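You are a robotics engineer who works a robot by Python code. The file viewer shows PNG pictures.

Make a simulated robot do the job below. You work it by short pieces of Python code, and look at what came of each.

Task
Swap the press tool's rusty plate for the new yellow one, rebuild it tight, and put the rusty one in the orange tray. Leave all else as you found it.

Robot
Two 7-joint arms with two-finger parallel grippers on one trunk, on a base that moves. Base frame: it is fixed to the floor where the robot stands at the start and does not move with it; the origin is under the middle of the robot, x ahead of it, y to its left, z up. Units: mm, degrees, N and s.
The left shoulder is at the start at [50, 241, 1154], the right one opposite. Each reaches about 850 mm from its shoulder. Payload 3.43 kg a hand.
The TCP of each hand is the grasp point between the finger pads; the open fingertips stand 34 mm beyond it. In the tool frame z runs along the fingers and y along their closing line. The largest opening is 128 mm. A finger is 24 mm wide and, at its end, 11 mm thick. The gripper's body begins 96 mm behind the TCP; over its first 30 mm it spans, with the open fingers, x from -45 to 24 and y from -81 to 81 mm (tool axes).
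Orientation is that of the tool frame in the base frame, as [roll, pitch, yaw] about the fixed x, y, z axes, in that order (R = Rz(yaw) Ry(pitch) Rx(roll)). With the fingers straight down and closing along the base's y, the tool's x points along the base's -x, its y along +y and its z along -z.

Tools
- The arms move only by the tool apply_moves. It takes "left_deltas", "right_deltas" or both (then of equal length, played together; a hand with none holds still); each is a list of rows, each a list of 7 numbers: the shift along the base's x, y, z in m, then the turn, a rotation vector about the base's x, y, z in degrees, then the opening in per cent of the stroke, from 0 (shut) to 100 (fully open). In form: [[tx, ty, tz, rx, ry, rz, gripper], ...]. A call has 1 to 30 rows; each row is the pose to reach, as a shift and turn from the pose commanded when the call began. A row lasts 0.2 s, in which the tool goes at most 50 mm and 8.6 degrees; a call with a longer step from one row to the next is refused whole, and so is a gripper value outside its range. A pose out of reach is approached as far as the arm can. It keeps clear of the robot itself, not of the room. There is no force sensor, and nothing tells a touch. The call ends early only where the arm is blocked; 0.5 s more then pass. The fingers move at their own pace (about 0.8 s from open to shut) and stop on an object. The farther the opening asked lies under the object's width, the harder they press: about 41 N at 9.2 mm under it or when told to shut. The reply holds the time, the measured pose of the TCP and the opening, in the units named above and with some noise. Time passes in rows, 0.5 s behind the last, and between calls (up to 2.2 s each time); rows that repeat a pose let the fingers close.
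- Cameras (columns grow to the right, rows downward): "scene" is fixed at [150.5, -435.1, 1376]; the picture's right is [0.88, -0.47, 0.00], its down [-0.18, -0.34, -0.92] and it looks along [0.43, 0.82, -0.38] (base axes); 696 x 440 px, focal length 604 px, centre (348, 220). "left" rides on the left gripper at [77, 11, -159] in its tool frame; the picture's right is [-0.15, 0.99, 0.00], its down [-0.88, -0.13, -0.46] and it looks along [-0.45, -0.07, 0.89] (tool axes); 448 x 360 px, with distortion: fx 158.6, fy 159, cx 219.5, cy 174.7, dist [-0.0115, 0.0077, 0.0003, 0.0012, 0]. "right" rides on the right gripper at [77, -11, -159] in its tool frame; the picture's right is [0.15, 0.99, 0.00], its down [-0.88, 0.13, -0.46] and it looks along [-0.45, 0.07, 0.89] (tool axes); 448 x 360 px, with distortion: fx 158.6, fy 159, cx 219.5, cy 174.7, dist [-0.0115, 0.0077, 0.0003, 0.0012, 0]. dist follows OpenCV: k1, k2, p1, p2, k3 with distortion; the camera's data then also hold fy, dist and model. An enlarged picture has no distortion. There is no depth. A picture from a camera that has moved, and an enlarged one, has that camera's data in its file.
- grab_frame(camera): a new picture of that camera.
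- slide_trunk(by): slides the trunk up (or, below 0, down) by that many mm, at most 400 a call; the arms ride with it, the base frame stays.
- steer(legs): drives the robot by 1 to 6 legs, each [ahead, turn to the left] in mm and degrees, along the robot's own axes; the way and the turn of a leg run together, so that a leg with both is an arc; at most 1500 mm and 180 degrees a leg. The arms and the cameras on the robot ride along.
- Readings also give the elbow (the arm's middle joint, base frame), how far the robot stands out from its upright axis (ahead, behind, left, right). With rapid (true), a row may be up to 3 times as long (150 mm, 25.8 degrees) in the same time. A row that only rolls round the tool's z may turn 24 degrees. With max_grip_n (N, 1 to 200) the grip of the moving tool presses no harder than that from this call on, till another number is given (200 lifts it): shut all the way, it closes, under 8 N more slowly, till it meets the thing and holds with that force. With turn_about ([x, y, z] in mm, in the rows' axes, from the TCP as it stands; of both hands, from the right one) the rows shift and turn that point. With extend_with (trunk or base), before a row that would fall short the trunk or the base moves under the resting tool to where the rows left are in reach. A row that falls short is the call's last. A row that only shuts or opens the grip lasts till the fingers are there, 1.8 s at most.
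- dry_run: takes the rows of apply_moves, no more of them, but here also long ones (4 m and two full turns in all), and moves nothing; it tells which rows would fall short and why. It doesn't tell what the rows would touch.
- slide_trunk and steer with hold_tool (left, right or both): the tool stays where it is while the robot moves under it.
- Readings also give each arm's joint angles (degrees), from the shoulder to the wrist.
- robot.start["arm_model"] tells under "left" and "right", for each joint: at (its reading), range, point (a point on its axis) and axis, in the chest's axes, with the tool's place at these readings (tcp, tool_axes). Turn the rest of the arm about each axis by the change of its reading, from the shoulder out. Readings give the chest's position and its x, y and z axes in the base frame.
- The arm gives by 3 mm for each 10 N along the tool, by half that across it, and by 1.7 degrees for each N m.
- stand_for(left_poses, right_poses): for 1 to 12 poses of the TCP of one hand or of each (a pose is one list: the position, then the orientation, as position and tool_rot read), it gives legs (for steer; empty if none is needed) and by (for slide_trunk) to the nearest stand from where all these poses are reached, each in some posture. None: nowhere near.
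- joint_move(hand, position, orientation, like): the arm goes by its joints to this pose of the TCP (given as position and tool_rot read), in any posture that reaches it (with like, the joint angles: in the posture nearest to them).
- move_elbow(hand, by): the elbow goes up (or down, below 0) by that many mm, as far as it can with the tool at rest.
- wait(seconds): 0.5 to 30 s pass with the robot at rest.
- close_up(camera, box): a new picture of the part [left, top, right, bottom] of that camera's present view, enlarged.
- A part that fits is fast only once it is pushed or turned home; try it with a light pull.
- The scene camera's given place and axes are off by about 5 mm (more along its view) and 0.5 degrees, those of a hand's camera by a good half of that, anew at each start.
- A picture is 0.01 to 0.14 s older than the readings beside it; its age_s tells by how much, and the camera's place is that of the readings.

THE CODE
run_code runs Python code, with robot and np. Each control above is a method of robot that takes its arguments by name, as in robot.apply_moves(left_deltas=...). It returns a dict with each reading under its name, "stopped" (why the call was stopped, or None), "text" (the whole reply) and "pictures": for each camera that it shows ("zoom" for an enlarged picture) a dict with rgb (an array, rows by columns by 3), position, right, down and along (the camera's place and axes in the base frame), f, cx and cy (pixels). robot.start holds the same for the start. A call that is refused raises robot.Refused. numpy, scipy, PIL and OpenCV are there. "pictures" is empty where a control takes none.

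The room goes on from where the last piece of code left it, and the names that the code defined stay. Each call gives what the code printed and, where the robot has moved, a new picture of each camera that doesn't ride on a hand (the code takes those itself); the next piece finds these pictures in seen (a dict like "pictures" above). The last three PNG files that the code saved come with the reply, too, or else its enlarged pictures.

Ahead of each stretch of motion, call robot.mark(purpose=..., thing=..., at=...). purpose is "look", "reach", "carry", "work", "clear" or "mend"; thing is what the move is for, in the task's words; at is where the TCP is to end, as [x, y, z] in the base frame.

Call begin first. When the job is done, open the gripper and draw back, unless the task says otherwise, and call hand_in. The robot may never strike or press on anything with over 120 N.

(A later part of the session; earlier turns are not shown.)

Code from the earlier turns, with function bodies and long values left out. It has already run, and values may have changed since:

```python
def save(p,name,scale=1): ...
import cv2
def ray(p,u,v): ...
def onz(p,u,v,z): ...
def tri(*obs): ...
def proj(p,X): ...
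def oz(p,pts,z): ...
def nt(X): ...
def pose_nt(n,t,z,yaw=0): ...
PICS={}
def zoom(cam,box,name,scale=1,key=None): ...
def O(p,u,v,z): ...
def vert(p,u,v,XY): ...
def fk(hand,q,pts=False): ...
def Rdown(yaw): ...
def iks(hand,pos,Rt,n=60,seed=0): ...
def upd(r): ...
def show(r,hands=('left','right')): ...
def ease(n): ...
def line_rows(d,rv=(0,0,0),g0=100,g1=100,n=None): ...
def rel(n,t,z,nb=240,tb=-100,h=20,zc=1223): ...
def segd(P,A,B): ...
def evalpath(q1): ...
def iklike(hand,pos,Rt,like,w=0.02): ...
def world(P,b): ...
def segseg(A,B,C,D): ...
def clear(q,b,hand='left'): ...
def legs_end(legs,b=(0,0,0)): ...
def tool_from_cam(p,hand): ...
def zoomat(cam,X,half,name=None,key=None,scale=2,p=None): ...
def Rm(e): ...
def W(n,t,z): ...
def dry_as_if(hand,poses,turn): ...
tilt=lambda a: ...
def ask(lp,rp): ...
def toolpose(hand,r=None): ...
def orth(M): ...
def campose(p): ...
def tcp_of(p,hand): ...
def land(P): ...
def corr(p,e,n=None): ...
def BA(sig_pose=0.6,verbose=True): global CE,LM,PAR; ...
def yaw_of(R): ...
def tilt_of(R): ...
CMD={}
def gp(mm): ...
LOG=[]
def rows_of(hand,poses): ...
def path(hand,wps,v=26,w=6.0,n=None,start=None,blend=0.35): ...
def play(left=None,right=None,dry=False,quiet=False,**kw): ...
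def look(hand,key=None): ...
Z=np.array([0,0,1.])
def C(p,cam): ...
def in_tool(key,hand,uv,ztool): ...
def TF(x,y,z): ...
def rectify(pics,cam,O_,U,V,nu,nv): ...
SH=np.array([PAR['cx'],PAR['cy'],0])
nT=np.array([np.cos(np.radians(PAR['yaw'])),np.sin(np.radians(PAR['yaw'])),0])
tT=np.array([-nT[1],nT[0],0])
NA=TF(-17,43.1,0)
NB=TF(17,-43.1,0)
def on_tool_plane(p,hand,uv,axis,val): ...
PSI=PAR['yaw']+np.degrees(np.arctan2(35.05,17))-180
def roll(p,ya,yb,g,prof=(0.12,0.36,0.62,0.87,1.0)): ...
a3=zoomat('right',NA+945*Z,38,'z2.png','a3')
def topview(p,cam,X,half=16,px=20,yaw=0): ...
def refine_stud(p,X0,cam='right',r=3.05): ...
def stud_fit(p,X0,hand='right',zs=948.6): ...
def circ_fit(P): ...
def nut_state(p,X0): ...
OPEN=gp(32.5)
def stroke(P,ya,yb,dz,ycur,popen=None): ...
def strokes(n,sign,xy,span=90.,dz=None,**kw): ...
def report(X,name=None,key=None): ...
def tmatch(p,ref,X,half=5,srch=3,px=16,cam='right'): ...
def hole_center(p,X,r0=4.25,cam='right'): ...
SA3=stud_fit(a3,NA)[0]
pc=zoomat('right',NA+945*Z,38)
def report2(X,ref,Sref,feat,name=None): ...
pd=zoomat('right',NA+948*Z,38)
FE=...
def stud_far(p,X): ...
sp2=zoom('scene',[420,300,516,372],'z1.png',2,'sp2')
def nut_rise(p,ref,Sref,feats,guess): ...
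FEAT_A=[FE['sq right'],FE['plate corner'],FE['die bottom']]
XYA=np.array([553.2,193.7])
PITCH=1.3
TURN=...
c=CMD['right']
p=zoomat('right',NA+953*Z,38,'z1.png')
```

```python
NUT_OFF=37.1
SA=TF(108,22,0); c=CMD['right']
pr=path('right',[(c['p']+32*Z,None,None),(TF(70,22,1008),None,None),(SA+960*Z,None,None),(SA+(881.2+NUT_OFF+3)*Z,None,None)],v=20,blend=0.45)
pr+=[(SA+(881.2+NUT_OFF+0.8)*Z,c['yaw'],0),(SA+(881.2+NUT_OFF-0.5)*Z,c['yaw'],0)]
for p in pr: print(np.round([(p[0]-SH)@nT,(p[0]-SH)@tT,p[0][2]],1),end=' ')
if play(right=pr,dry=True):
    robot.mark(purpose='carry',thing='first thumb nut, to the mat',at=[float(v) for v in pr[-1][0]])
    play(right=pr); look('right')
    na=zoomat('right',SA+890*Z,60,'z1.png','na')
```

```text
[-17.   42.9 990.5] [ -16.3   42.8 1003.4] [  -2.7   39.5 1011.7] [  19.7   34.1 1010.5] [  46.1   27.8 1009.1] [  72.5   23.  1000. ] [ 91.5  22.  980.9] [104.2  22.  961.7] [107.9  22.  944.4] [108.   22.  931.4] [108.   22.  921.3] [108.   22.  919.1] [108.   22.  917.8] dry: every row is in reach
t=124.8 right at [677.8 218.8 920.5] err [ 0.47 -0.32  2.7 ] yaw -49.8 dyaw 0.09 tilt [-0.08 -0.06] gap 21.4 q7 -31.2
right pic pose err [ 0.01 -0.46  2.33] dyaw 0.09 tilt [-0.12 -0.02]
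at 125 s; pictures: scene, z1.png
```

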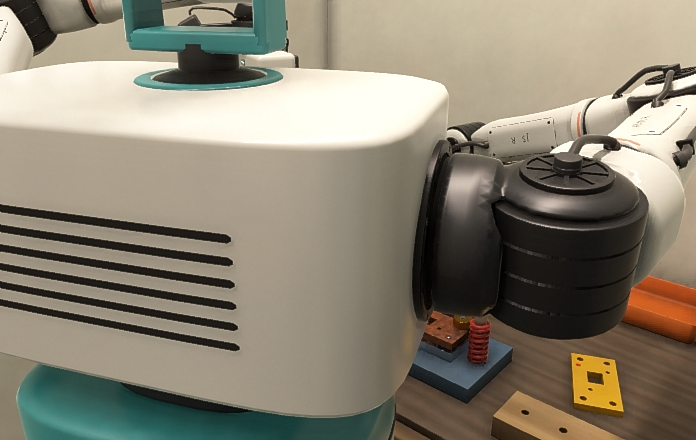

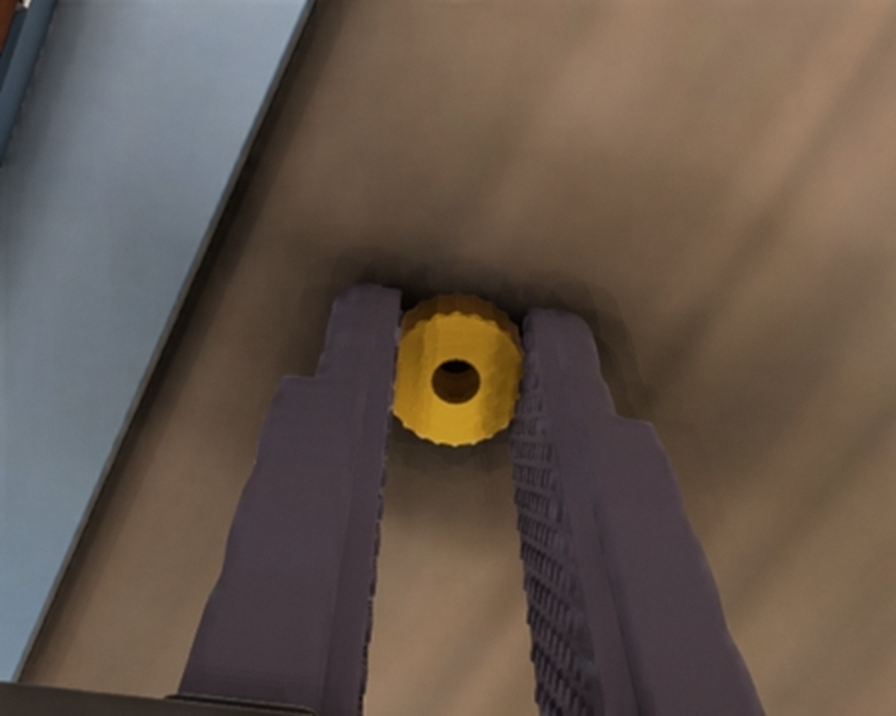

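```python
c=CMD['right']; REST_A=c['p']+2.5*Z
XYB=XYA+(NB-NA)[:2]; B0=np.r_[XYB,970.5]
pr=[(c['p']+1.5*Z,c['yaw'],0),(c['p']+1.5*Z,c['yaw'],OPEN)]
pr+=path('right',[(SA+975*Z,PSI+22,None),(TF(55,-35,1012),PSI-22,None),(B0+38*Z,PSI-38,None),(B0,PSI-44,None)],v=16,w=5.6,blend=0.45,start=pr[-1])
for p in pr: print(np.round([(p[0]-SH)@nT,(p[0]-SH)@tT,p[0][2],p[1]-PSI],1),end=' ')
if play(right=pr,dry=True):
    robot.mark(purpose='reach',thing='second thumb nut on the rusty plate',at=[float(v) for v in B0])
    play(right=pr); look('right')
    b1=zoomat('right',NB+945*Z,50,'z1.png','b1'); print(nut_state(b1,NB))
```

```text
[108.   22.  919.3  45. ] [108.   22.  919.3  45. ] [108.   22.  926.2  42.2] [108.   22.  933.9  39. ] [108.   22.  943.3  35.1] [107.8  21.8 954.8  30.3] [106.2  20.  966.6  24.5] [101.7  15.2 977.2  17.7] [ 93.7   6.6 985.   10.1] [ 83.9  -3.9 991.8   2. ] [ 73.9 -14.7 998.8  -6.3] [  64.1  -25.2 1005.7  -14.5] [  52.8  -33.6 1010.1  -22. ] [  38.8  -38.5 1010.5  -28.8] [  25.4  -41.4 1008.3  -34.6] [ 17.9 -43.1 998.8 -39.2] [ 17.  -43.3 987.8 -41.3] [ 17.  -43.3 978.6 -42.7] [ 17.  -43.3 970.5 -44. ] dry: every row is in reach
t=129.4 right at [615.9 124.6 970.2] err [-0.03 -0.9  -0.3 ] yaw -138.8 dyaw 0.09 tilt [ 0.07 -0.08] gap 32.7 q7 73.2
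right pic pose err [-0.31  0.41  0.54] dyaw -0.01 tilt [-0.03 -0.22]
{'dz': -1.23, 'side': 0.16, 'r': 4.22, 'phase': 6.1, 'off': [0.08, -0.43, 22.44], 'S': [615.48, 126.26]}
at 129 s; pictures: scene, z1.png
```

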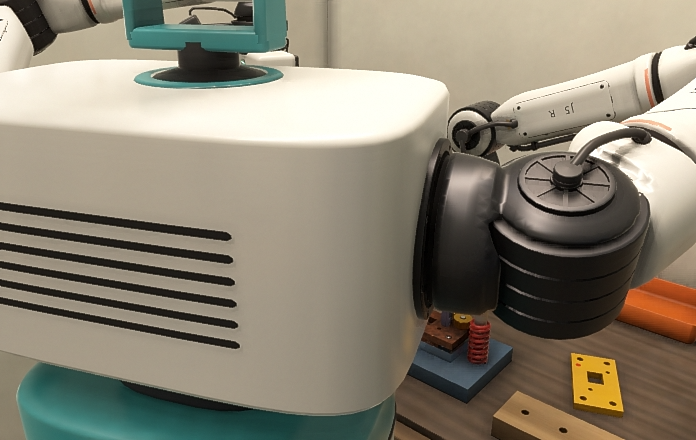

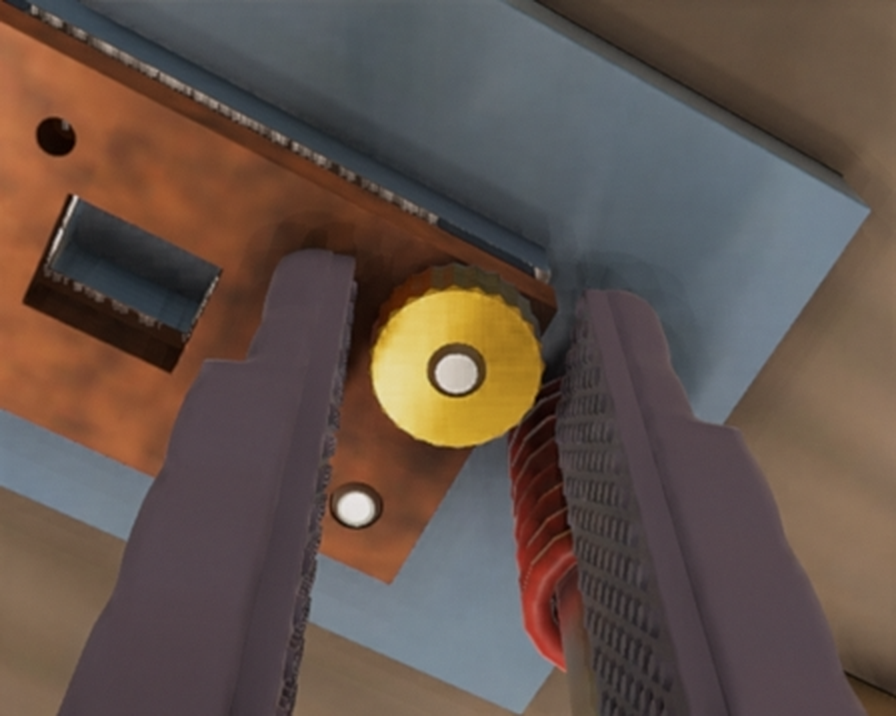

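```python
XYB=XYB+np.array([-0.15,0.25]); B0=np.r_[XYB,970.0]
robot.mark(purpose='work',thing='second thumb nut: unscrew',at=[float(v) for v in B0+6*Z])
rows=[(B0,PSI-45,OPEN)]+stroke(B0,PSI-45,PSI+45,0.32,PSI-45,B0)[2:]
print([(round(r_[1]-PSI),round(r_[2])) for r_ in rows])
play(right=rows); TURN=90
s=report(NB,'z1.png','b3'); b3=PICS['b3']; SB3=stud_fit(b3,NB)[0]
sb=zoom('scene',[420,300,516,372],'z2.png',2)
```

```text
[(-45, 25), (-45, 0), (-37, 0), (-14, 0), (9, 0), (31, 0), (45, 0)]
t=131.7 right at [615.  125.3 970.3] err [-0.78 -0.45 -0.02] yaw -49.8 dyaw 0.09 tilt [-0.15 -0.13] gap 21.9 q7 -15.5
t=131.7 turned 90 zc 970.3 err [-0.62 -0.26  0.06] dyaw 0.09 gap 21.9 {'dz': -0.86, 'side': 0.0, 'r': 4.32, 'phase': 5.2, 'off': [-0.19, 0.02, 21.85], 'S': [615.5, 125.48]}
at 132 s; pictures: scene, z1.png, z2.png
```

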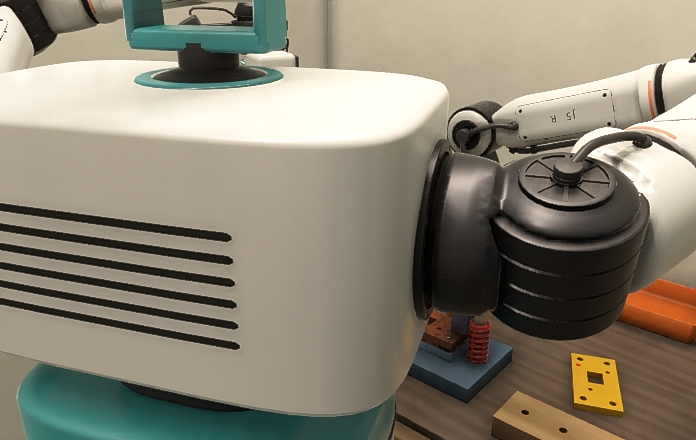

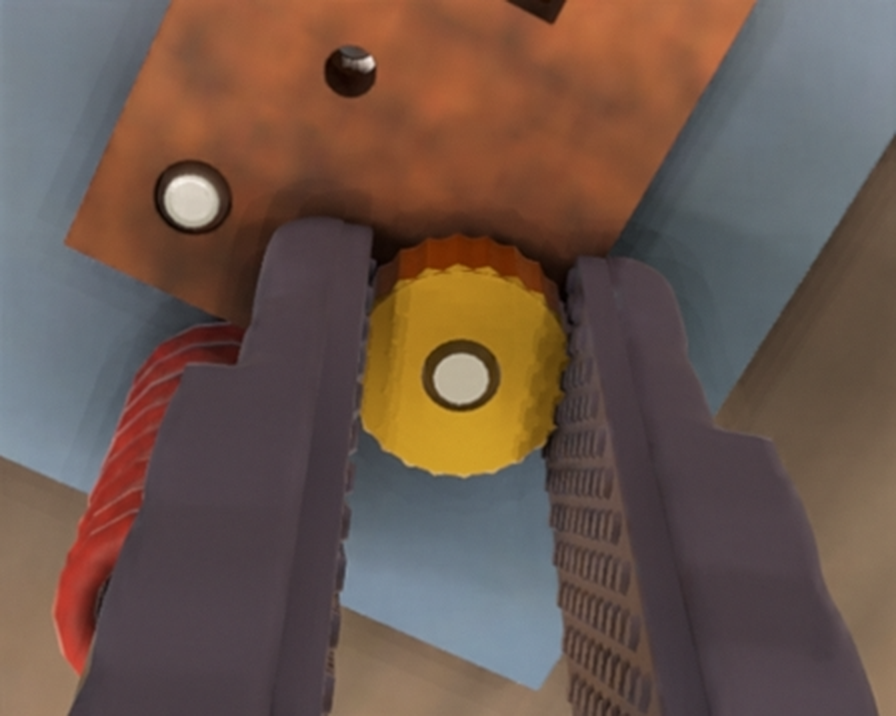

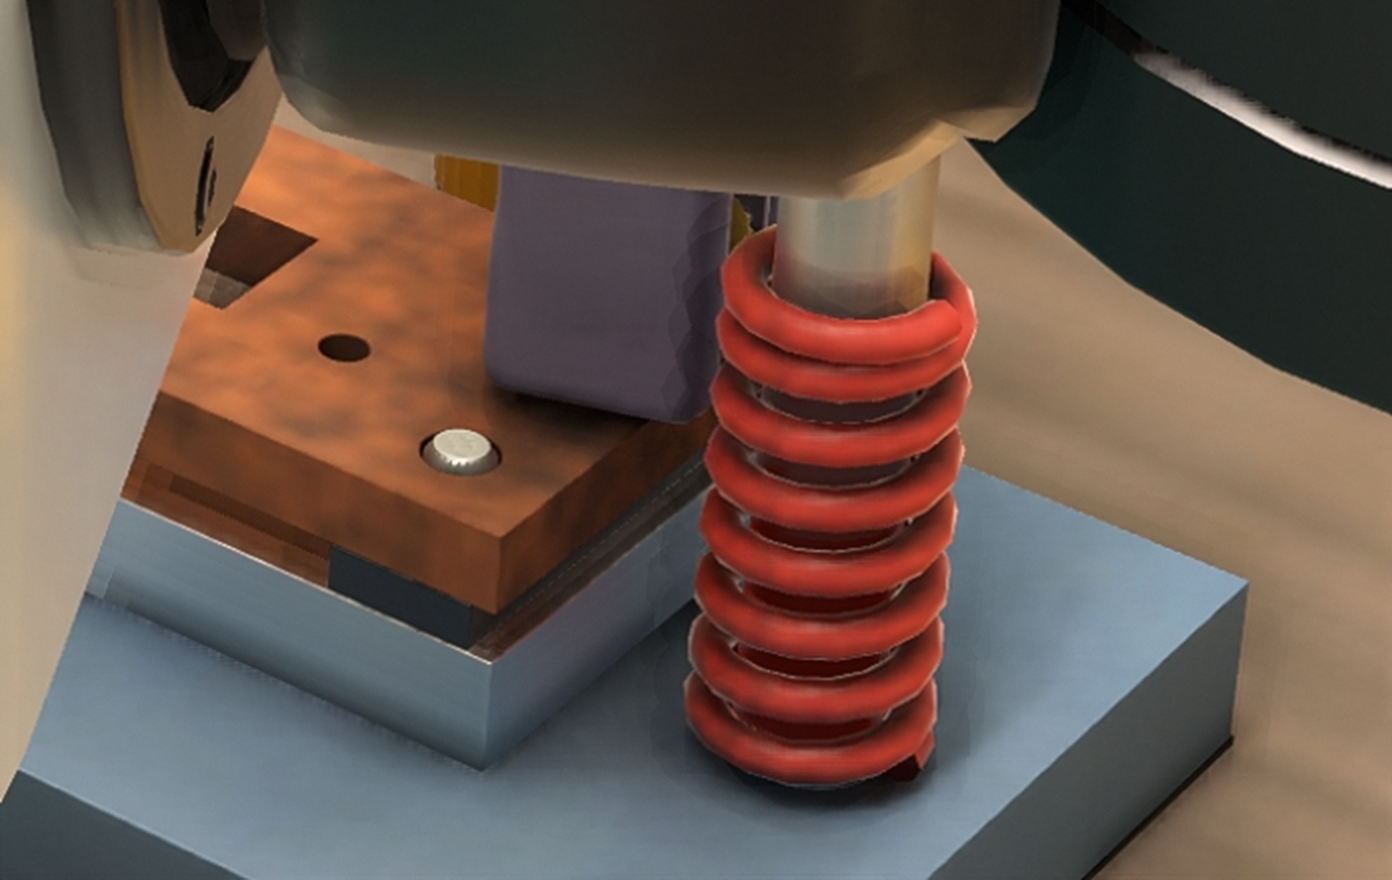

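```python
cb=C(b3,'right'); FEAT_B=[O(cb,66,243,933.4),O(cb,192,199,934),O(cb,350,70,933.4)]
for i in range(8):
    r=strokes(2,+1,XYB); TURN+=180; m=report2(NB,b3,SB3,FEAT_B,'z1.png')
    if r['stopped'] or abs(m[0]-TURN/360*PITCH)>0.8: break
```

```text
t=139.3 turned 270 expect 0.98 rise,side,score,r [ 1.23 -0.06  0.99  4.31 -0.25 22.61] zc 971.0 err [ 0.52 -0.6  -0.65] dyaw 0.09 gap 21.8
t=146.9 turned 450 expect 1.62 rise,side,score,r [ 1.68 -0.15  1.    4.29  0.14 22.2 ] zc 971.6 err [-0.42 -0.71 -0.38] dyaw 0.09 gap 21.8
t=154.8 turned 630 expect 2.27 rise,side,score,r [ 2.11 -0.19  0.99  4.26 -0.18 22.  ] zc 972.3 err [-0.08  1.07 -0.72] dyaw 0.59 gap 21.8
t=162.1 turned 810 expect 2.93 rise,side,score,r [ 3.17 -0.06  0.99  4.29 -0.43 22.66] zc 972.9 err [ 0.17  0.18 -0.35] dyaw 0.19 gap 21.8
t=169.7 turned 990 expect 3.58 rise,side,score,r [ 3.49 -0.15  0.99  4.31 -0.14 22.04] zc 973.6 err [-0.09  0.48 -1.11] dyaw 0.19 gap 21.8
t=177.2 turned 1170 expect 4.23 rise,side,score,r [ 4.26  0.05  1.    4.33 -0.35 23.  ] zc 974.2 err [-0.51 -0.24 -0.19] dyaw 0.39 gap 21.8
t=185.1 turned 1350 expect 4.88 rise,side,score,r [ 4.72 -0.05  0.99  4.32 -0.5  23.3 ] zc 974.9 err [-0.3  -0.2   0.39] dyaw 0.39 gap 21.8
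t=192.2 turned 1530 expect 5.53 rise,side,score,r [ 5.68 -0.51  0.99  4.3   0.11 22.25] zc 975.5 err [-0.92  0.07 -0.05] dyaw 0.19 gap 21.8
at 192 s; pictures: scene, z1.png
```

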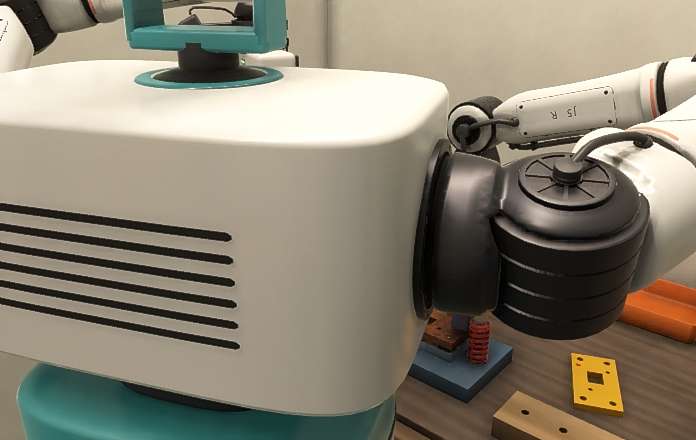

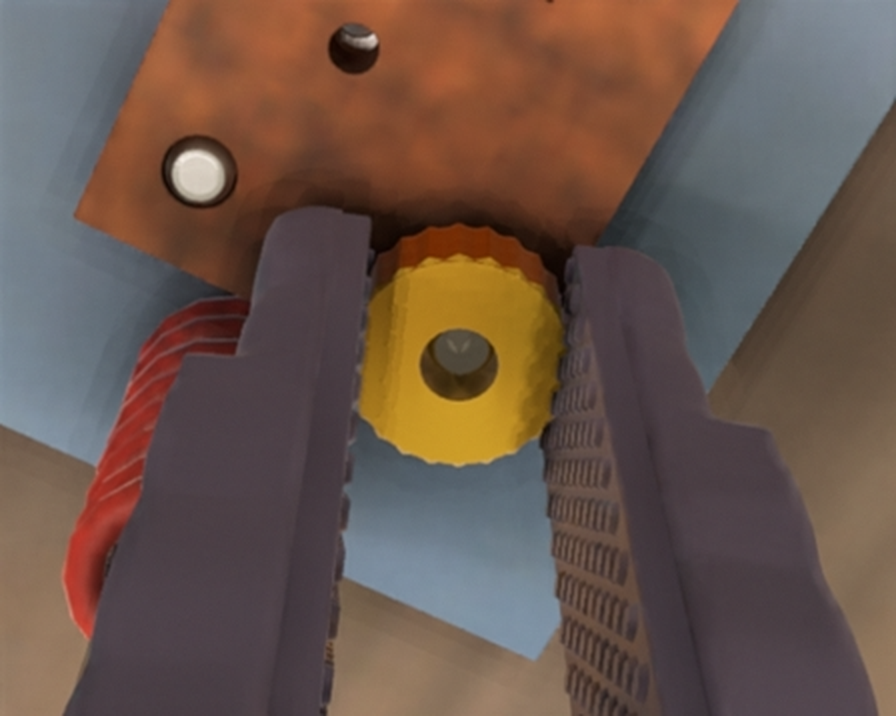

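```python
c=CMD['right']; play(right=[(c['p']+1.5*Z,c['yaw'],0),(c['p']+3*Z,c['yaw'],0)])
p=zoomat('right',NB+953*Z,38,'z1.png'); m=nut_rise(p,b3,SB3,FEAT_B,7.2); print(np.round(m,2))
```

```text
t=192.8 right at [616.8 125.5 979. ] err [ 1.02 -0.25  0.48] yaw -49.8 dyaw 0.19 tilt [-0.22 -0.05] gap 21.8 q7 -15.7
[ 8.92 -0.39  0.99  4.35 -0.22 22.95]
at 193 s; pictures: scene, z1.png
```

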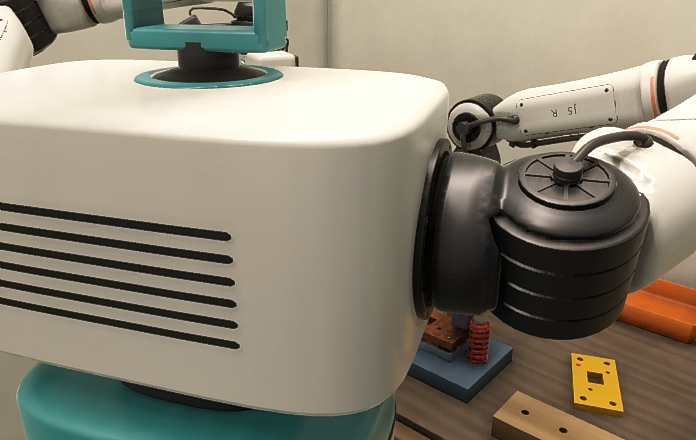

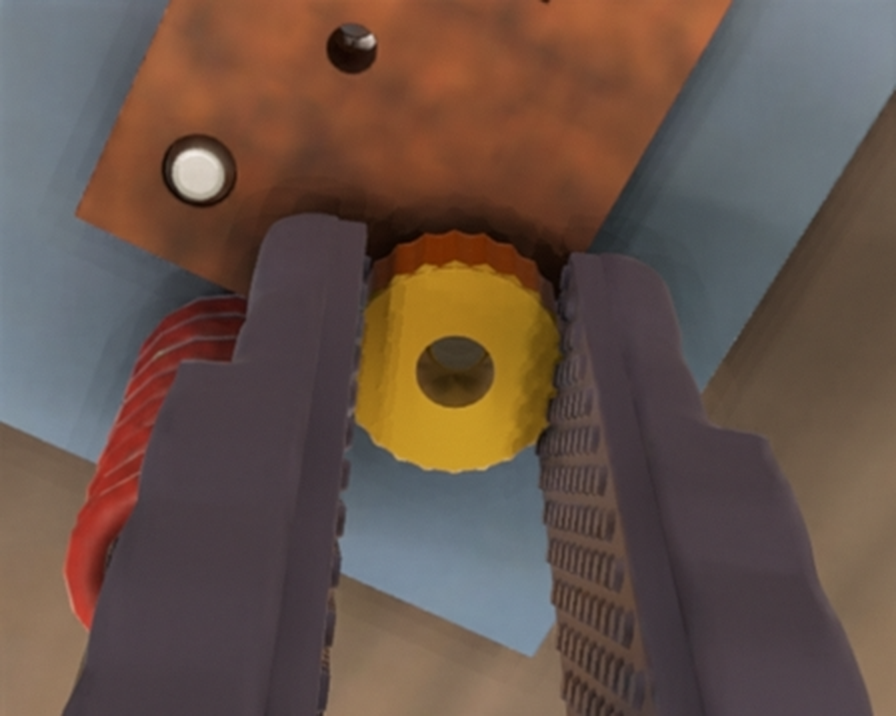

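```python
SB_=TF(108,-38,0); c=CMD['right']
pr=path('right',[(c['p']+30*Z,None,None),(TF(70,-38,1005),None,None),(SB_+960*Z,None,None),(SB_+923*Z,None,None)],v=20,blend=0.45)
pr+=[(SB_+920.8*Z,c['yaw'],0),(SB_+919.3*Z,c['yaw'],0)]
robot.mark(purpose='carry',thing='second thumb nut, to the mat',at=[float(v) for v in pr[-1][0]])
r=play(right=pr); look('right'); nb=zoomat('right',SB_+890*Z,60,'z1.png','nb')
ez=toolpose('right')[0][2]-CMD['right']['p'][2]
YP=PAR['yaw']-90; corr_xy=((XYA-NA[:2])+(XYB-NB[:2]))/2; print('corr',corr_xy)
P0=np.r_[SH[:2]+corr_xy,958.6]
if ez>-1.0 and r['stopped'] is None:
    c=CMD['right']; pr=[(c['p'],c['yaw'],OPEN)]
    pr+=path('right',[(SB_+975*Z,None,gp(40)),(TF(55,-18,1008),YP+8,gp(66)),(P0+45*Z,YP,gp(68)),(P0+22*Z,None,None)],v=18,w=5.6,blend=0.45,start=pr[-1])
    for p in pr: print(np.round([(p[0]-SH)@nT,(p[0]-SH)@tT,p[0][2],p[1]-YP,p[2]*1.28],1),end=' ')
    if play(right=pr,dry=True):
        robot.mark(purpose='reach',thing='rusty plate',at=[float(v) for v in P0])
        play(right=pr); look('right'); p1=zoomat('right',SH+933*Z,85,'z2.png','p1')
```

```text
t=195.2 right at [701.3 163.2 919.4] err [2.39 0.07 0.1 ] yaw -49.8 dyaw 0.09 tilt [-0.14  0.01] gap 21.8 q7 -32.1
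right pic pose err [ 0.56 -1.   -0.15] dyaw 0.12 tilt [-0.1  -0.06]
corr [ 0.02 -0.01]
[108.  -38.  919.3  19.1  32.5] [108.  -38.  928.5  19.1  33.7] [108.  -38.  940.4  19.1  35.3] [107.6 -37.8 956.7  19.   37.7] [100.3 -35.1 976.   17.5  43.3] [ 82.1 -28.2 991.1  13.7  52.7] [  60.1  -20.1 1002.5    9.3   62. ] [  37.   -12.2 1006.3    5.4   66.5] [  17.    -5.6 1005.     2.5   67.4] [   2.4   -0.8 1001.1    0.3   67.9] [  0.   -0.  989.8   0.   68. ] [  0.   -0.  980.6   0.   68. ] dry: every row is in reach
t=198.5 right at [584.9 158.9 981. ] err [ 0.41 -0.82  0.4 ] yaw -68.9 dyaw 0.12 tilt [-0.13  0.06] gap 67.8 q7 7.7
right pic pose err [ 0.27 -0.32  0.77] dyaw 0.04 tilt [-0.08  0.05]
at 199 s; pictures: scene, z1.png, z2.png
```

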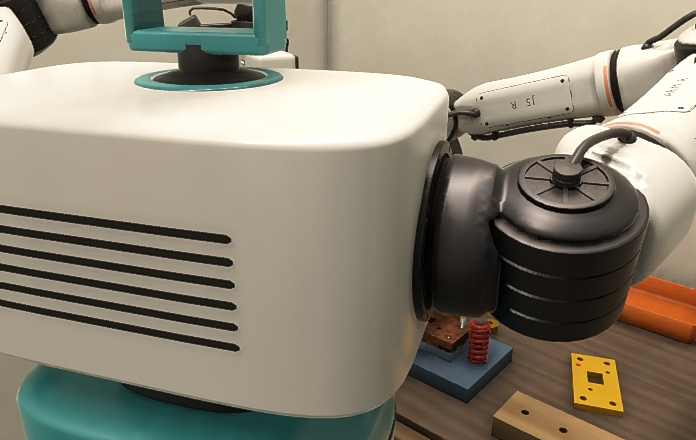

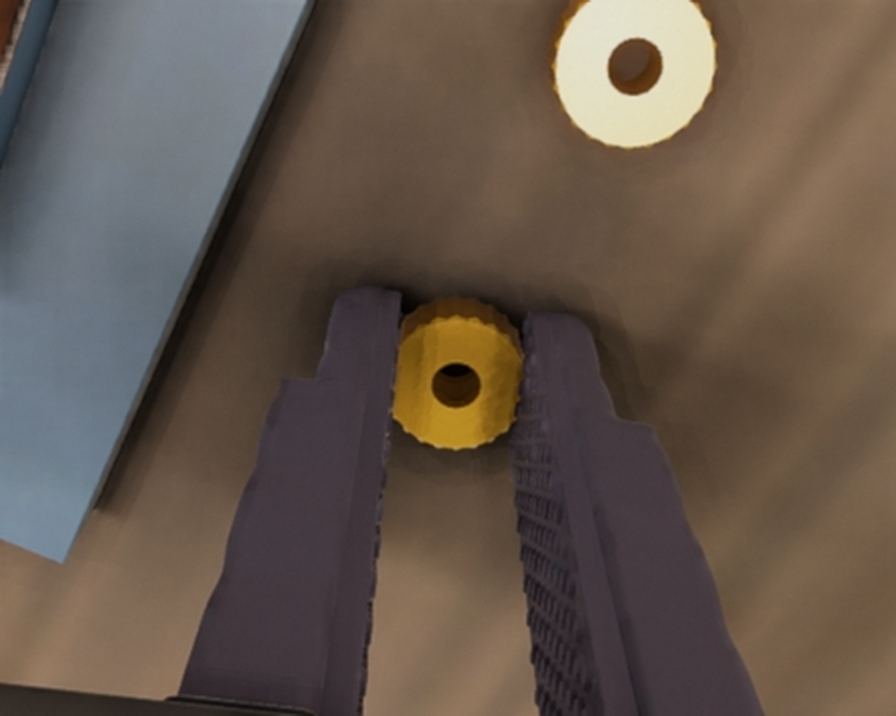

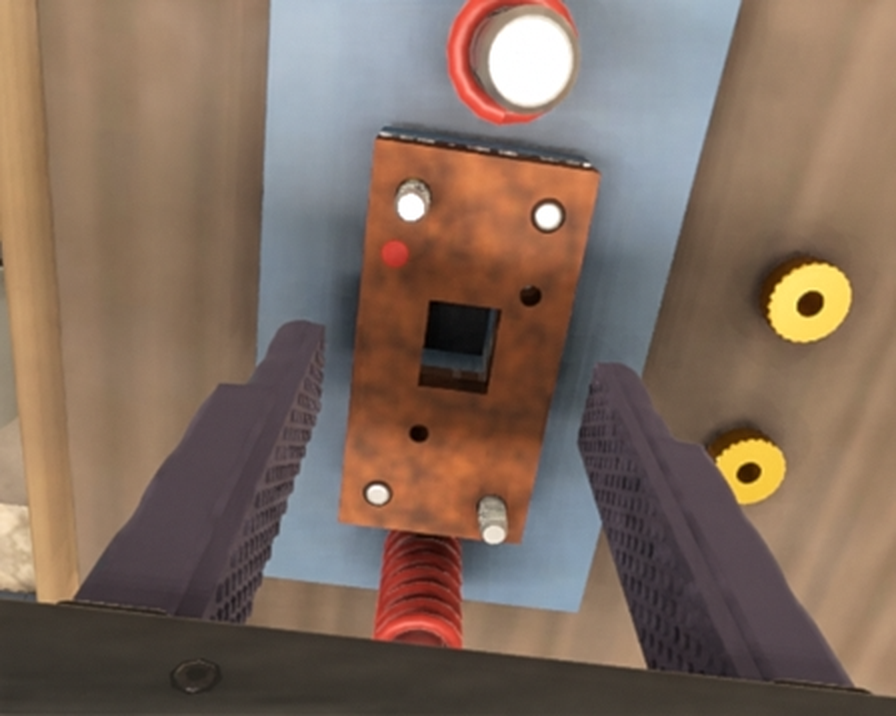

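```python
def pins(p,zs=948.6,zd=934.6,which=('stA','stB','dw','dw2')):
    out={}; T,R=tcp_of(p,'right')
    for k in which:
        S,dia=refine_stud(p,np.r_[LM[k][:2],zs if k.startswith('st') else zd]); out[k]=R.T@(S-T); print('  ',k,out[k],round(dia,2),S)
    return out
def cen_yaw(a,b,nom):
    d=a-b; return (a+b)[:2]/2, (np.degrees(np.arctan2(d[1],d[0])-np.arctan2(nom[1],nom[0]))+180)%360-180, np.linalg.norm(d[:2])
o=pins(p1); print(cen_yaw(o['stA'],o['stB'],(86.2,-34)),cen_yaw(o['dw2'],o['dw'],(86.2,34)))
```

```text
stA [ 43.19 -16.78  32.74] 6.22 [553.51 193.6  948.6 ]
   stB [-42.84  17.33  32.79] 6.41 [616.33 125.63 948.6 ]
   dw [-42.6  -16.79  46.83] 6.14 [584.4  113.54 934.6 ]
   dw2 [43.23 17.24 46.7 ] 5.85 [585.22 205.87 934.6 ]
(array([0.17, 0.27]), np.float64(-0.10125417979077156), np.float64(92.55248258517746)) (array([0.31, 0.22]), np.float64(0.10189323729261446), np.float64(92.33636380128817))
at 199 s; pictures: none, as the robot has not moved
```

```python
P0=P0+0.25*nT+0.2*tT
pr=path('right',[(P0,None,gp(64))],v=9); pr+=[(P0,YP,0)]
play(right=pr); look('right'); p2=zoomat('right',SH+933*Z,85,'z1.png','p2'); o2=pins(p2); print(cen_yaw(o2['stA'],o2['stB'],(86.2,-34)),cen_yaw(o2['dw2'],o2['dw'],(86.2,34)))
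s5c=C(PICS['s5'],'scene'); R9c=C(PICS['R9'],'right')
c1=tri((s5c,255/2,315/2),(R9c,711/2,334/2)); print('rim near-left',nt(c1[0]),c1[1])
zrim=c1[0][2]
print('scene rim',[nt(O(s5c,u,v,zrim)) for u,v in ((300,335),(1330,672),(285,288),(490,85),(600,80),(1385,305))])
print('hand rim',[nt(O(R9c,u,v,zrim)) for u,v in ((711,345),(706,435),(725,333),(835,313),(864,322),(824,430),(730,452),(812,437))])
```

```text
t=200.3 right at [584.1 158.1 958.9] err [-0.55 -1.9   0.3 ] yaw -68.9 dyaw 0.22 tilt [-0.13  0.06] gap 55.8 q7 8.3
right pic pose err [-0.45 -2.19  1.13] dyaw 0.25 tilt [-0.2   0.02]
   stA [ 42.94 -17.    11.02] 6.35 [552.75 191.59 948.6 ]
   stB [-41.78  16.78  11.24] 8.39 [615.03 124.95 948.6 ]
   dw [-43.26 -17.23  25.3 ] 6.23 [583.88 111.15 934.6 ]
   dw2 [42.92 17.17 24.96] 5.99 [584.57 203.95 934.6 ]
(array([ 0.58, -0.11]), np.float64(-0.21102128743987691), np.float64(91.2098552962163)) (array([-0.17, -0.03]), np.float64(0.2354674095071232), np.float64(92.796566511413))
rim near-left [ 861.4  -166.71  906.04] [13.09 13.09]
scene rim [array([ 884.67, -174.52,  906.04]), array([ 883.98, -319.91,  906.04]), array([ 898.22, -166.87,  906.04]), array([ 991.67, -164.76,  906.04]), array([1005.85, -177.82,  906.04]), array([1007.05, -296.99,  906.04])]
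hand rim [array([ 848.39, -168.2 ,  906.04]), array([ 853.27, -304.43,  906.04]), array([ 861.51, -157.16,  906.04]), array([ 966.48, -165.56,  906.04]), array([ 996.82, -185.41,  906.04]), array([ 993.34, -337.8 ,  906.04]), array([ 885.82, -345.08,  906.04]), array([ 981.88, -346.56,  906.04])]
at 200 s; pictures: scene, z1.png
```

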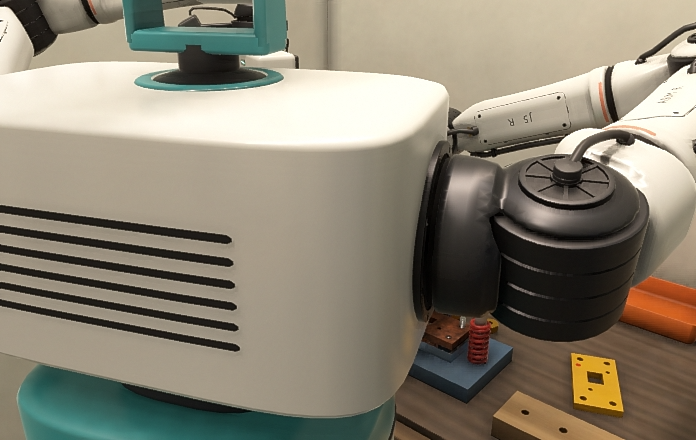

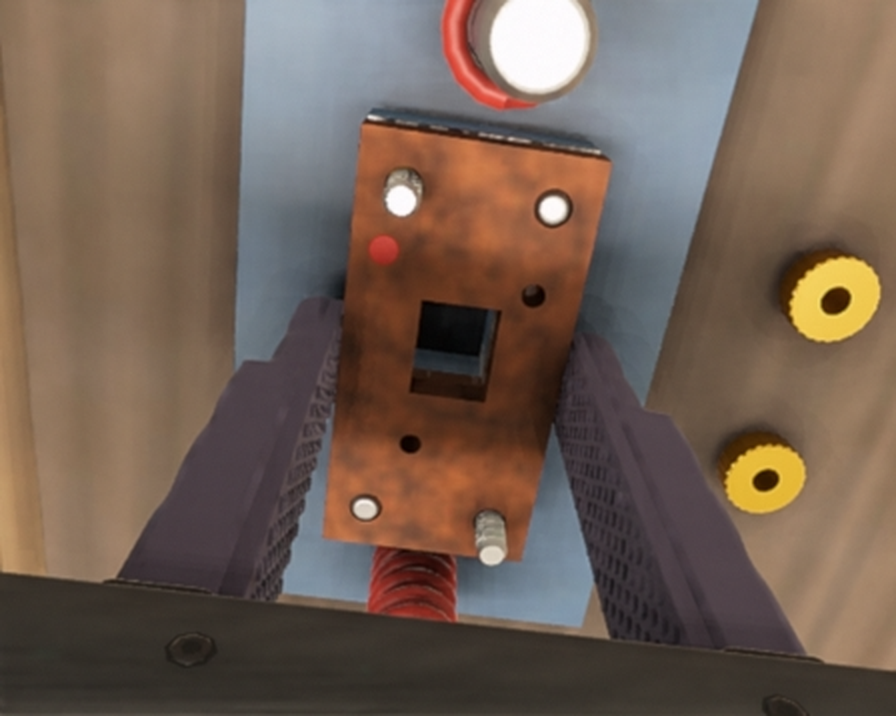

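```python
robot.mark(purpose='carry',thing='rusty plate, to the orange tray',at=[float(v) for v in W(925,-245,920)])
play(right=path('right',[(P0+36*Z,None,None)],v=7)); look('right'); p3=zoomat('right',SH+945*Z,85,'z1.png','p3')
pr=path('right',[(TF(85,0,1002),None,None),(W(830,-205,1000),None,None)],v=26,blend=0.45)
play(right=pr+[(W(930,-245,960),YP,0),(W(930,-245,920),YP,0)],dry=True)
```

```text
t=201.9 right at [585.7 160.  994.1] err [ 1.05 -0.   -0.5 ] yaw -68.9 dyaw 0.22 tilt [-0.26  0.11] gap 55.8 q7 6.9
right pic pose err [-0.53  1.14 -0.14] dyaw 0.23 tilt [-0.26  0.08]
dry: every row is in reach
at 202 s; pictures: scene, z1.png
```

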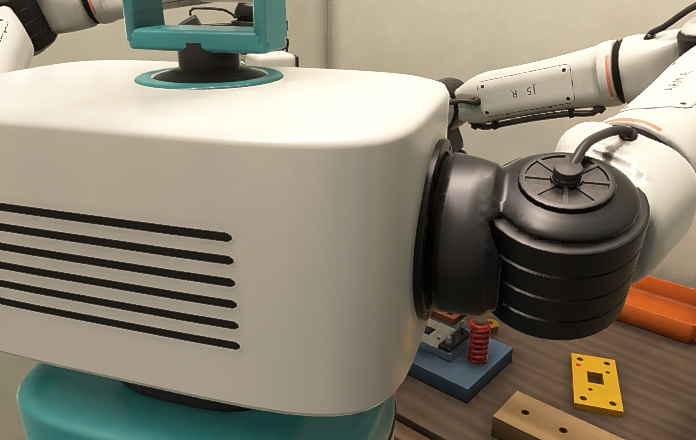

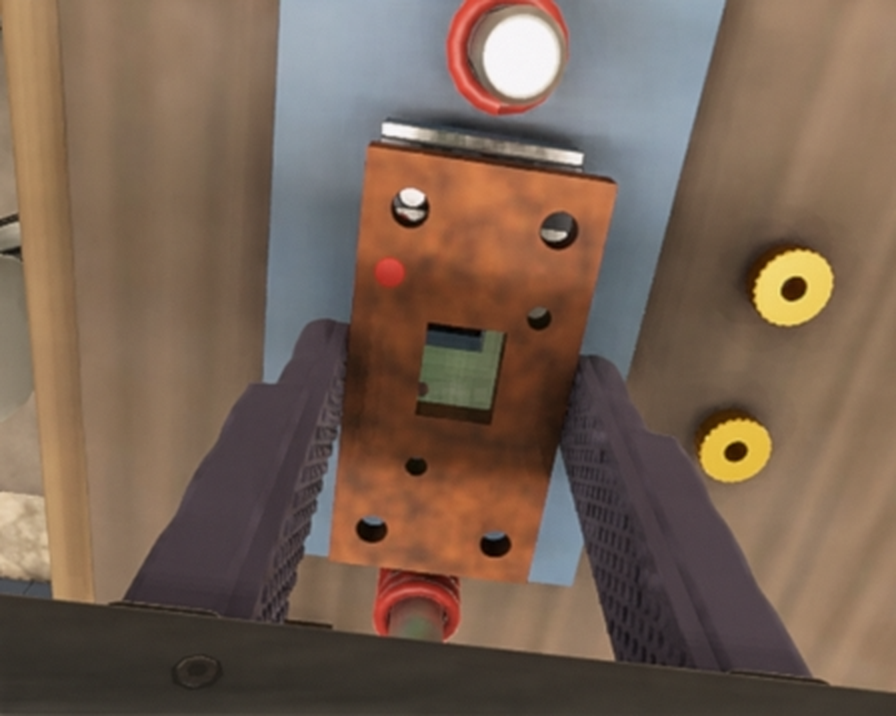

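```python
save(look('right','R10'),'z3.png',2)
pr=path('right',[(TF(85,0,1002),None,None),(W(815,-215,1002),None,None)],v=26,blend=0.45)
play(right=pr); save(look('right','R11'),'r.png',2)
t1=zoomat('right',W(925,-245,900),95,'z1.png','t1')
sd=zoom('scene',[410,300,506,372],'z2.png',2,'sd')
```

```text
right pic pose err [-0.53  1.14 -0.14] dyaw 0.23 tilt [-0.26  0.08]
t=205.1 right at [ 838.    83.3 1001.3] err [-0.68 -0.73 -0.7 ] yaw -68.9 dyaw 0.22 tilt [-0.04  0.09] gap 55.8 q7 -40.0
right pic pose err [-0.52 -0.8   1.08] dyaw 0.09 tilt [-0.09  0.04]
at 205 s; pictures: scene, r.png, z1.png, z2.png
```

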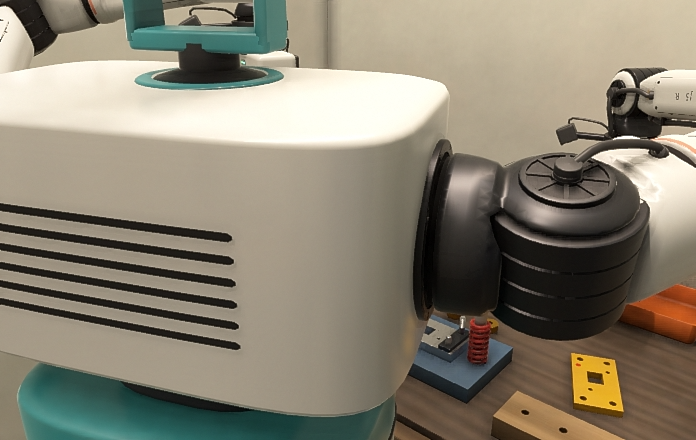

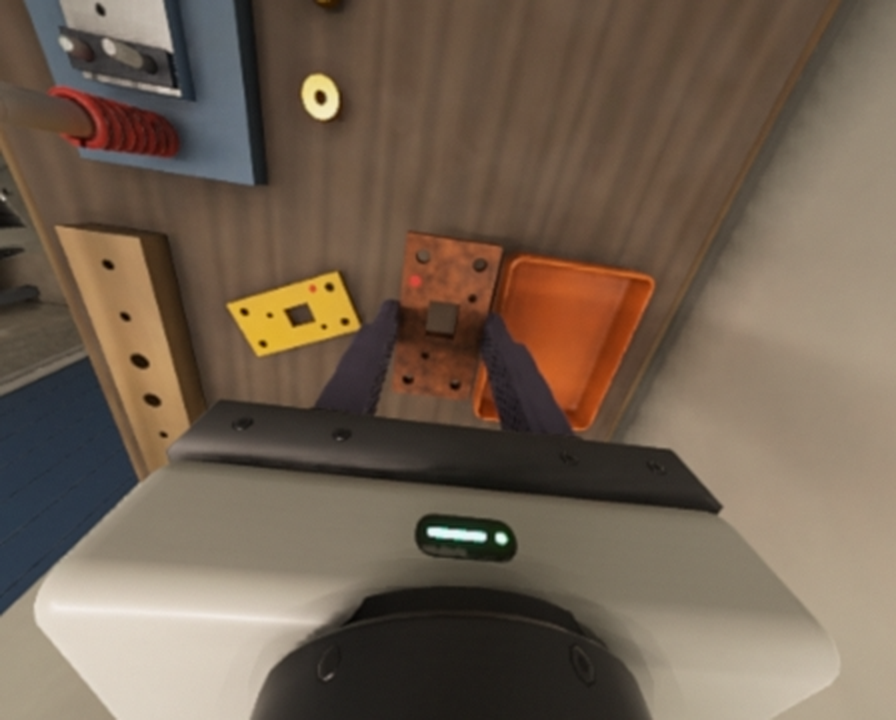

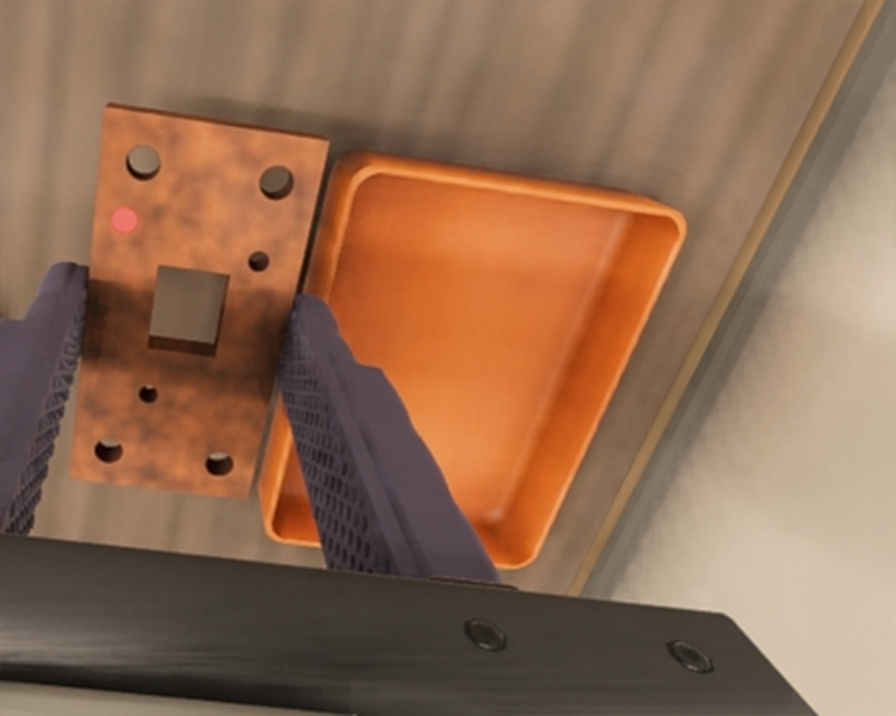

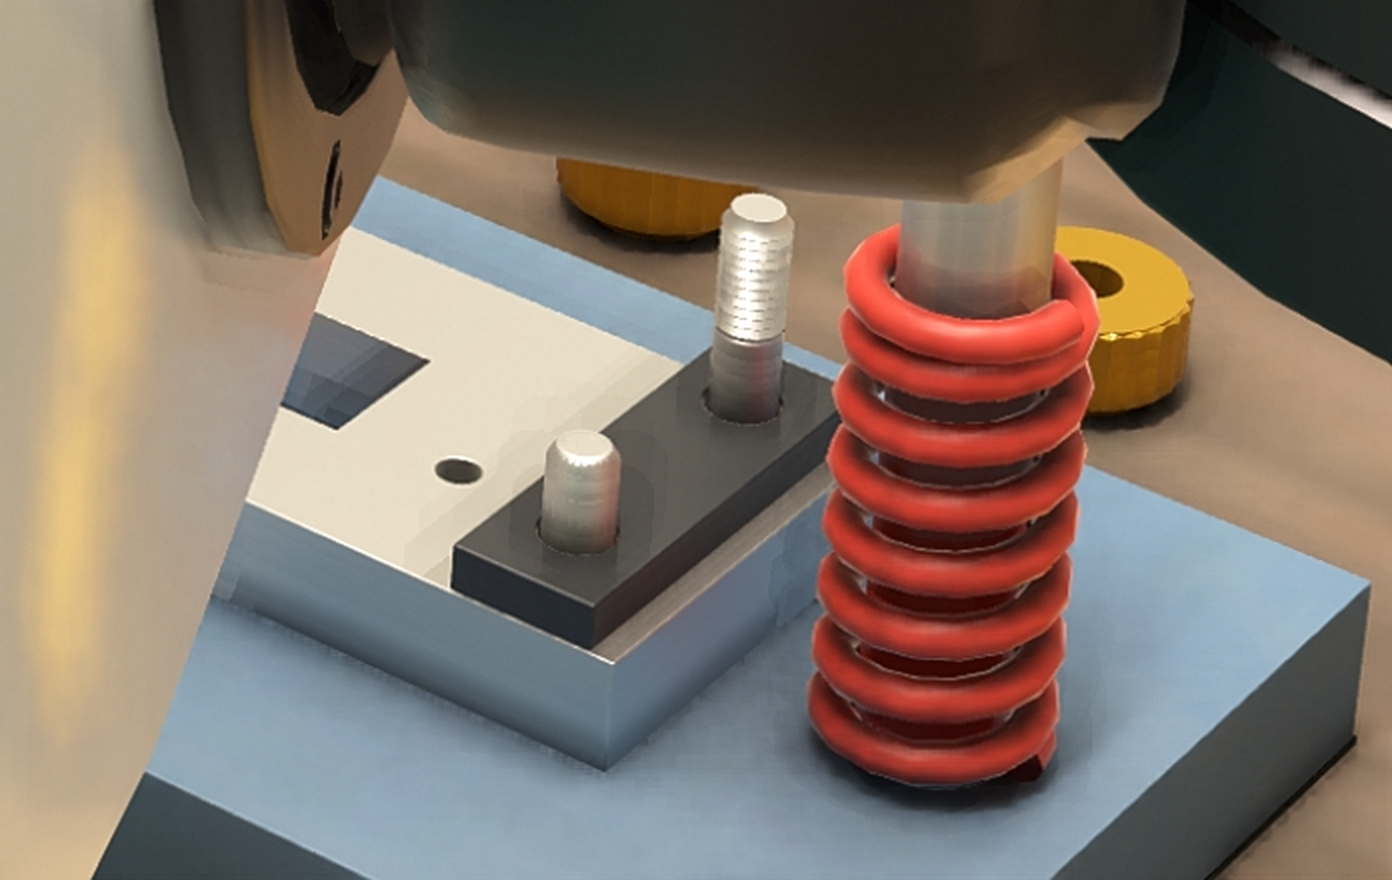

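```python
np.set_printoptions(precision=1,suppress=True,linewidth=160)
t1c=C(t1,'right')
for z in (912,916,920):
    print(z,'hand',[nt(O(t1c,u,v,z))[:2] for u,v in ((352,195),(274,520),(400,171),(650,208),(682,240),(540,550),(300,543),(505,568))])
    print(z,'scene',[nt(O(s5c,u,v,z))[:2] for u,v in ((310,335),(1330,668),(285,288),(495,85),(600,82),(1385,307))])
print('floor far edge',[nt(O(t1c,u,v,886)) for u,v in ((620,215),(497,517))])
print('mat edge',[nt(O(t1c,u,v,882)) for u,v in ((866,0),(566,593))],'bench edge',[nt(O(t1c,u,v,865)) for u,v in ((886,0),(581,593))])
R11c=C(PICS['R11'],'right')
for k,uv in dict(yA=(329,287),yB=(345,321),yC=(244,311),yD=(263,343)).items(): print(k,O(R11c,*uv,892.5),LM[k])
np.set_printoptions(precision=2,suppress=True,linewidth=160)
```

```text
912 hand [array([ 868. , -184.9]), array([ 870.7, -324.9]), array([ 882. , -174.5]), array([ 971.3, -173.4]), array([ 987.5, -182.4]), array([ 989.6, -323. ]), array([ 884.5, -335.4]), array([ 977.9, -335.1])]
912 scene [array([ 874.3, -179.2]), array([ 873.7, -321.3]), array([ 886.7, -170.5]), array([ 979.5, -169. ]), array([ 992.2, -181.6]), array([ 993.4, -299.1])]
916 hand [array([ 866.9, -184.1]), array([ 869.6, -321.9]), array([ 880.7, -173.9]), array([ 968.6, -172.8]), array([ 984.6, -181.6]), array([ 986.6, -320.1]), array([ 883.2, -332.2]), array([ 975.2, -332. ])]
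916 scene [array([ 866.6, -181.6]), array([ 866.1, -322.5]), array([ 878.9, -173. ]), array([ 970.9, -171.5]), array([ 983.5, -183.9]), array([ 984.7, -300.5])]
920 hand [array([ 865.9, -183.4]), array([ 868.5, -319. ]), array([ 879.4, -173.3]), array([ 966. , -172.2]), array([ 981.6, -180.9]), array([ 983.7, -317.2]), array([ 881.9, -329.1]), array([ 972.4, -328.9])]
920 scene [array([ 859. , -183.9]), array([ 858.4, -323.6]), array([ 871.1, -175.4]), array([ 962.3, -174. ]), array([ 974.8, -186.3]), array([ 976. , -301.8])]
floor far edge [array([ 978.4, -181.5,  886. ]), array([ 981.4, -326.3,  886. ])]
mat edge [array([1033.3,  -98.7,  882. ]), array([1035.1, -369.4,  882. ])] bench edge [array([1054.3,  -95.4,  865. ]), array([1057., -382.,  865.])]
yA [750.4  36.9 892.5] [751.3  37.5 891.3]
yB [775.   13.5 892.5] [775.3  13.5 891.3]
yC [689.5 -23.  892.5] [690.4 -23.4 891.3]
yD [713.8 -47.  892.5] [714.5 -47.5 891.3]
at 205 s; pictures: none, as the robot has not moved
```

```python
TR=W(923,-253,0)
pr=path('right',[(TR+985*Z,None,None),(TR+927*Z,None,None)],v=20,blend=0.45); pr+=[(TR+z*Z,YP,0) for z in (923.5,921.3,919.8)]
if play(right=pr,dry=True):
    play(right=pr); look('right'); t2=zoomat('right',TR+890*Z,110,'z1.png','t2')
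```

```text
dry: every row is in reach
t=207.8 right at [953.1  86.3 921. ] err [-0.05  0.04  1.2 ] yaw -68.9 dyaw 0.12 tilt [-0.04  0.09] gap 55.8 q7 -71.8
right pic pose err [-0.63 -0.54  0.87] dyaw 0.1 tilt [-0.09  0.05]
at 208 s; pictures: scene, z1.png
```

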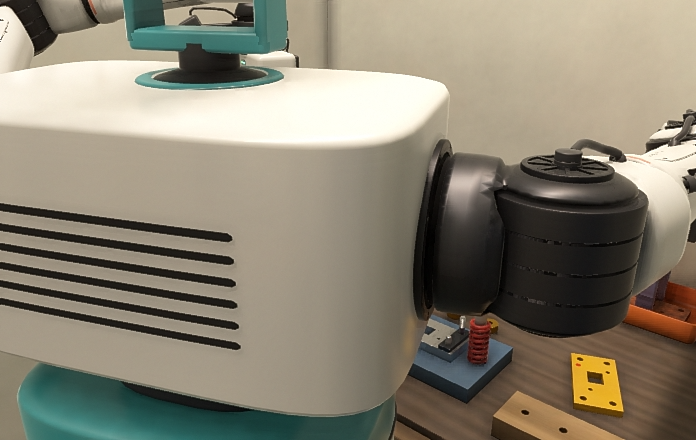

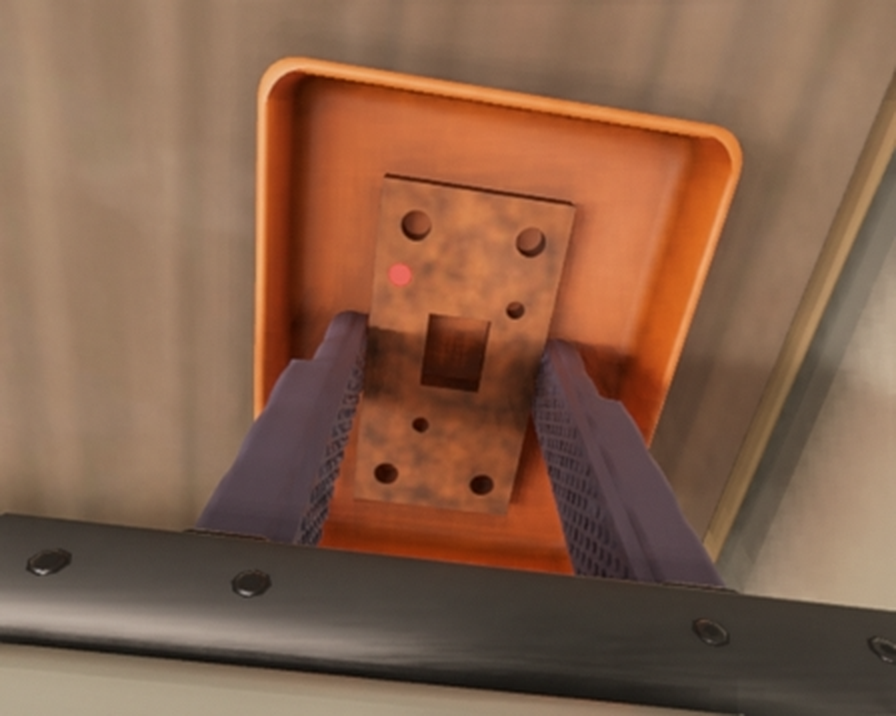

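```python
c=CMD['right']; YC=np.array([PAR['yx']-0.3,PAR['yy'],0]); YY=PAR['yyaw']-90
pr=[(c['p'],YP,gp(68))]
pr+=path('right',[(TR+985*Z,None,None),(YC+np.array([40,15,985]),YY+10,None),(YC+942*Z,YY,None)],v=22,w=5.6,blend=0.4,start=pr[-1])
for p in pr: print(np.round([*nt(p[0]),p[1]],0),end=' ')
if play(right=pr,dry=True):
    robot.mark(purpose='reach',thing='new yellow plate',at=[float(v) for v in YC+918*Z])
    play(right=pr); look('right'); y1_=zoomat('right',YC+892*Z,85,'z1.png','y1')
    zoom('scene',[580,260,696,345],'z2.png',1)
```

```text
[ 923. -253.  920.  -69.] [ 923. -253.  930.  -69.] [ 923. -253.  943.  -69.] [ 923. -253.  958.  -69.] [ 919. -253.  976.  -70.] [ 901. -254.  985.  -75.] [ 877. -255.  985.  -82.] [ 851. -256.  985.  -89.] [ 824. -257.  985.  -97.] [ 797. -258.  985. -105.] [ 771. -259.  985. -113.] [ 747. -260.  985. -119.] [ 726. -261.  980. -125.] [ 711. -261.  969. -129.] [ 700. -261.  958. -131.] [ 692. -261.  950. -133.] [ 684. -261.  942. -135.] dry: every row is in reach
t=212.0 right at [732.8  -5.  943. ] err [ 0.21 -0.04  1.  ] yaw -134.9 dyaw 0.14 tilt [0.07 0.21] gap 67.7 q7 43.7
right pic pose err [-0.04  0.19  1.46] dyaw 0.1 tilt [0.03 0.24]
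at 212 s; pictures: scene, z1.png, z2.png
```

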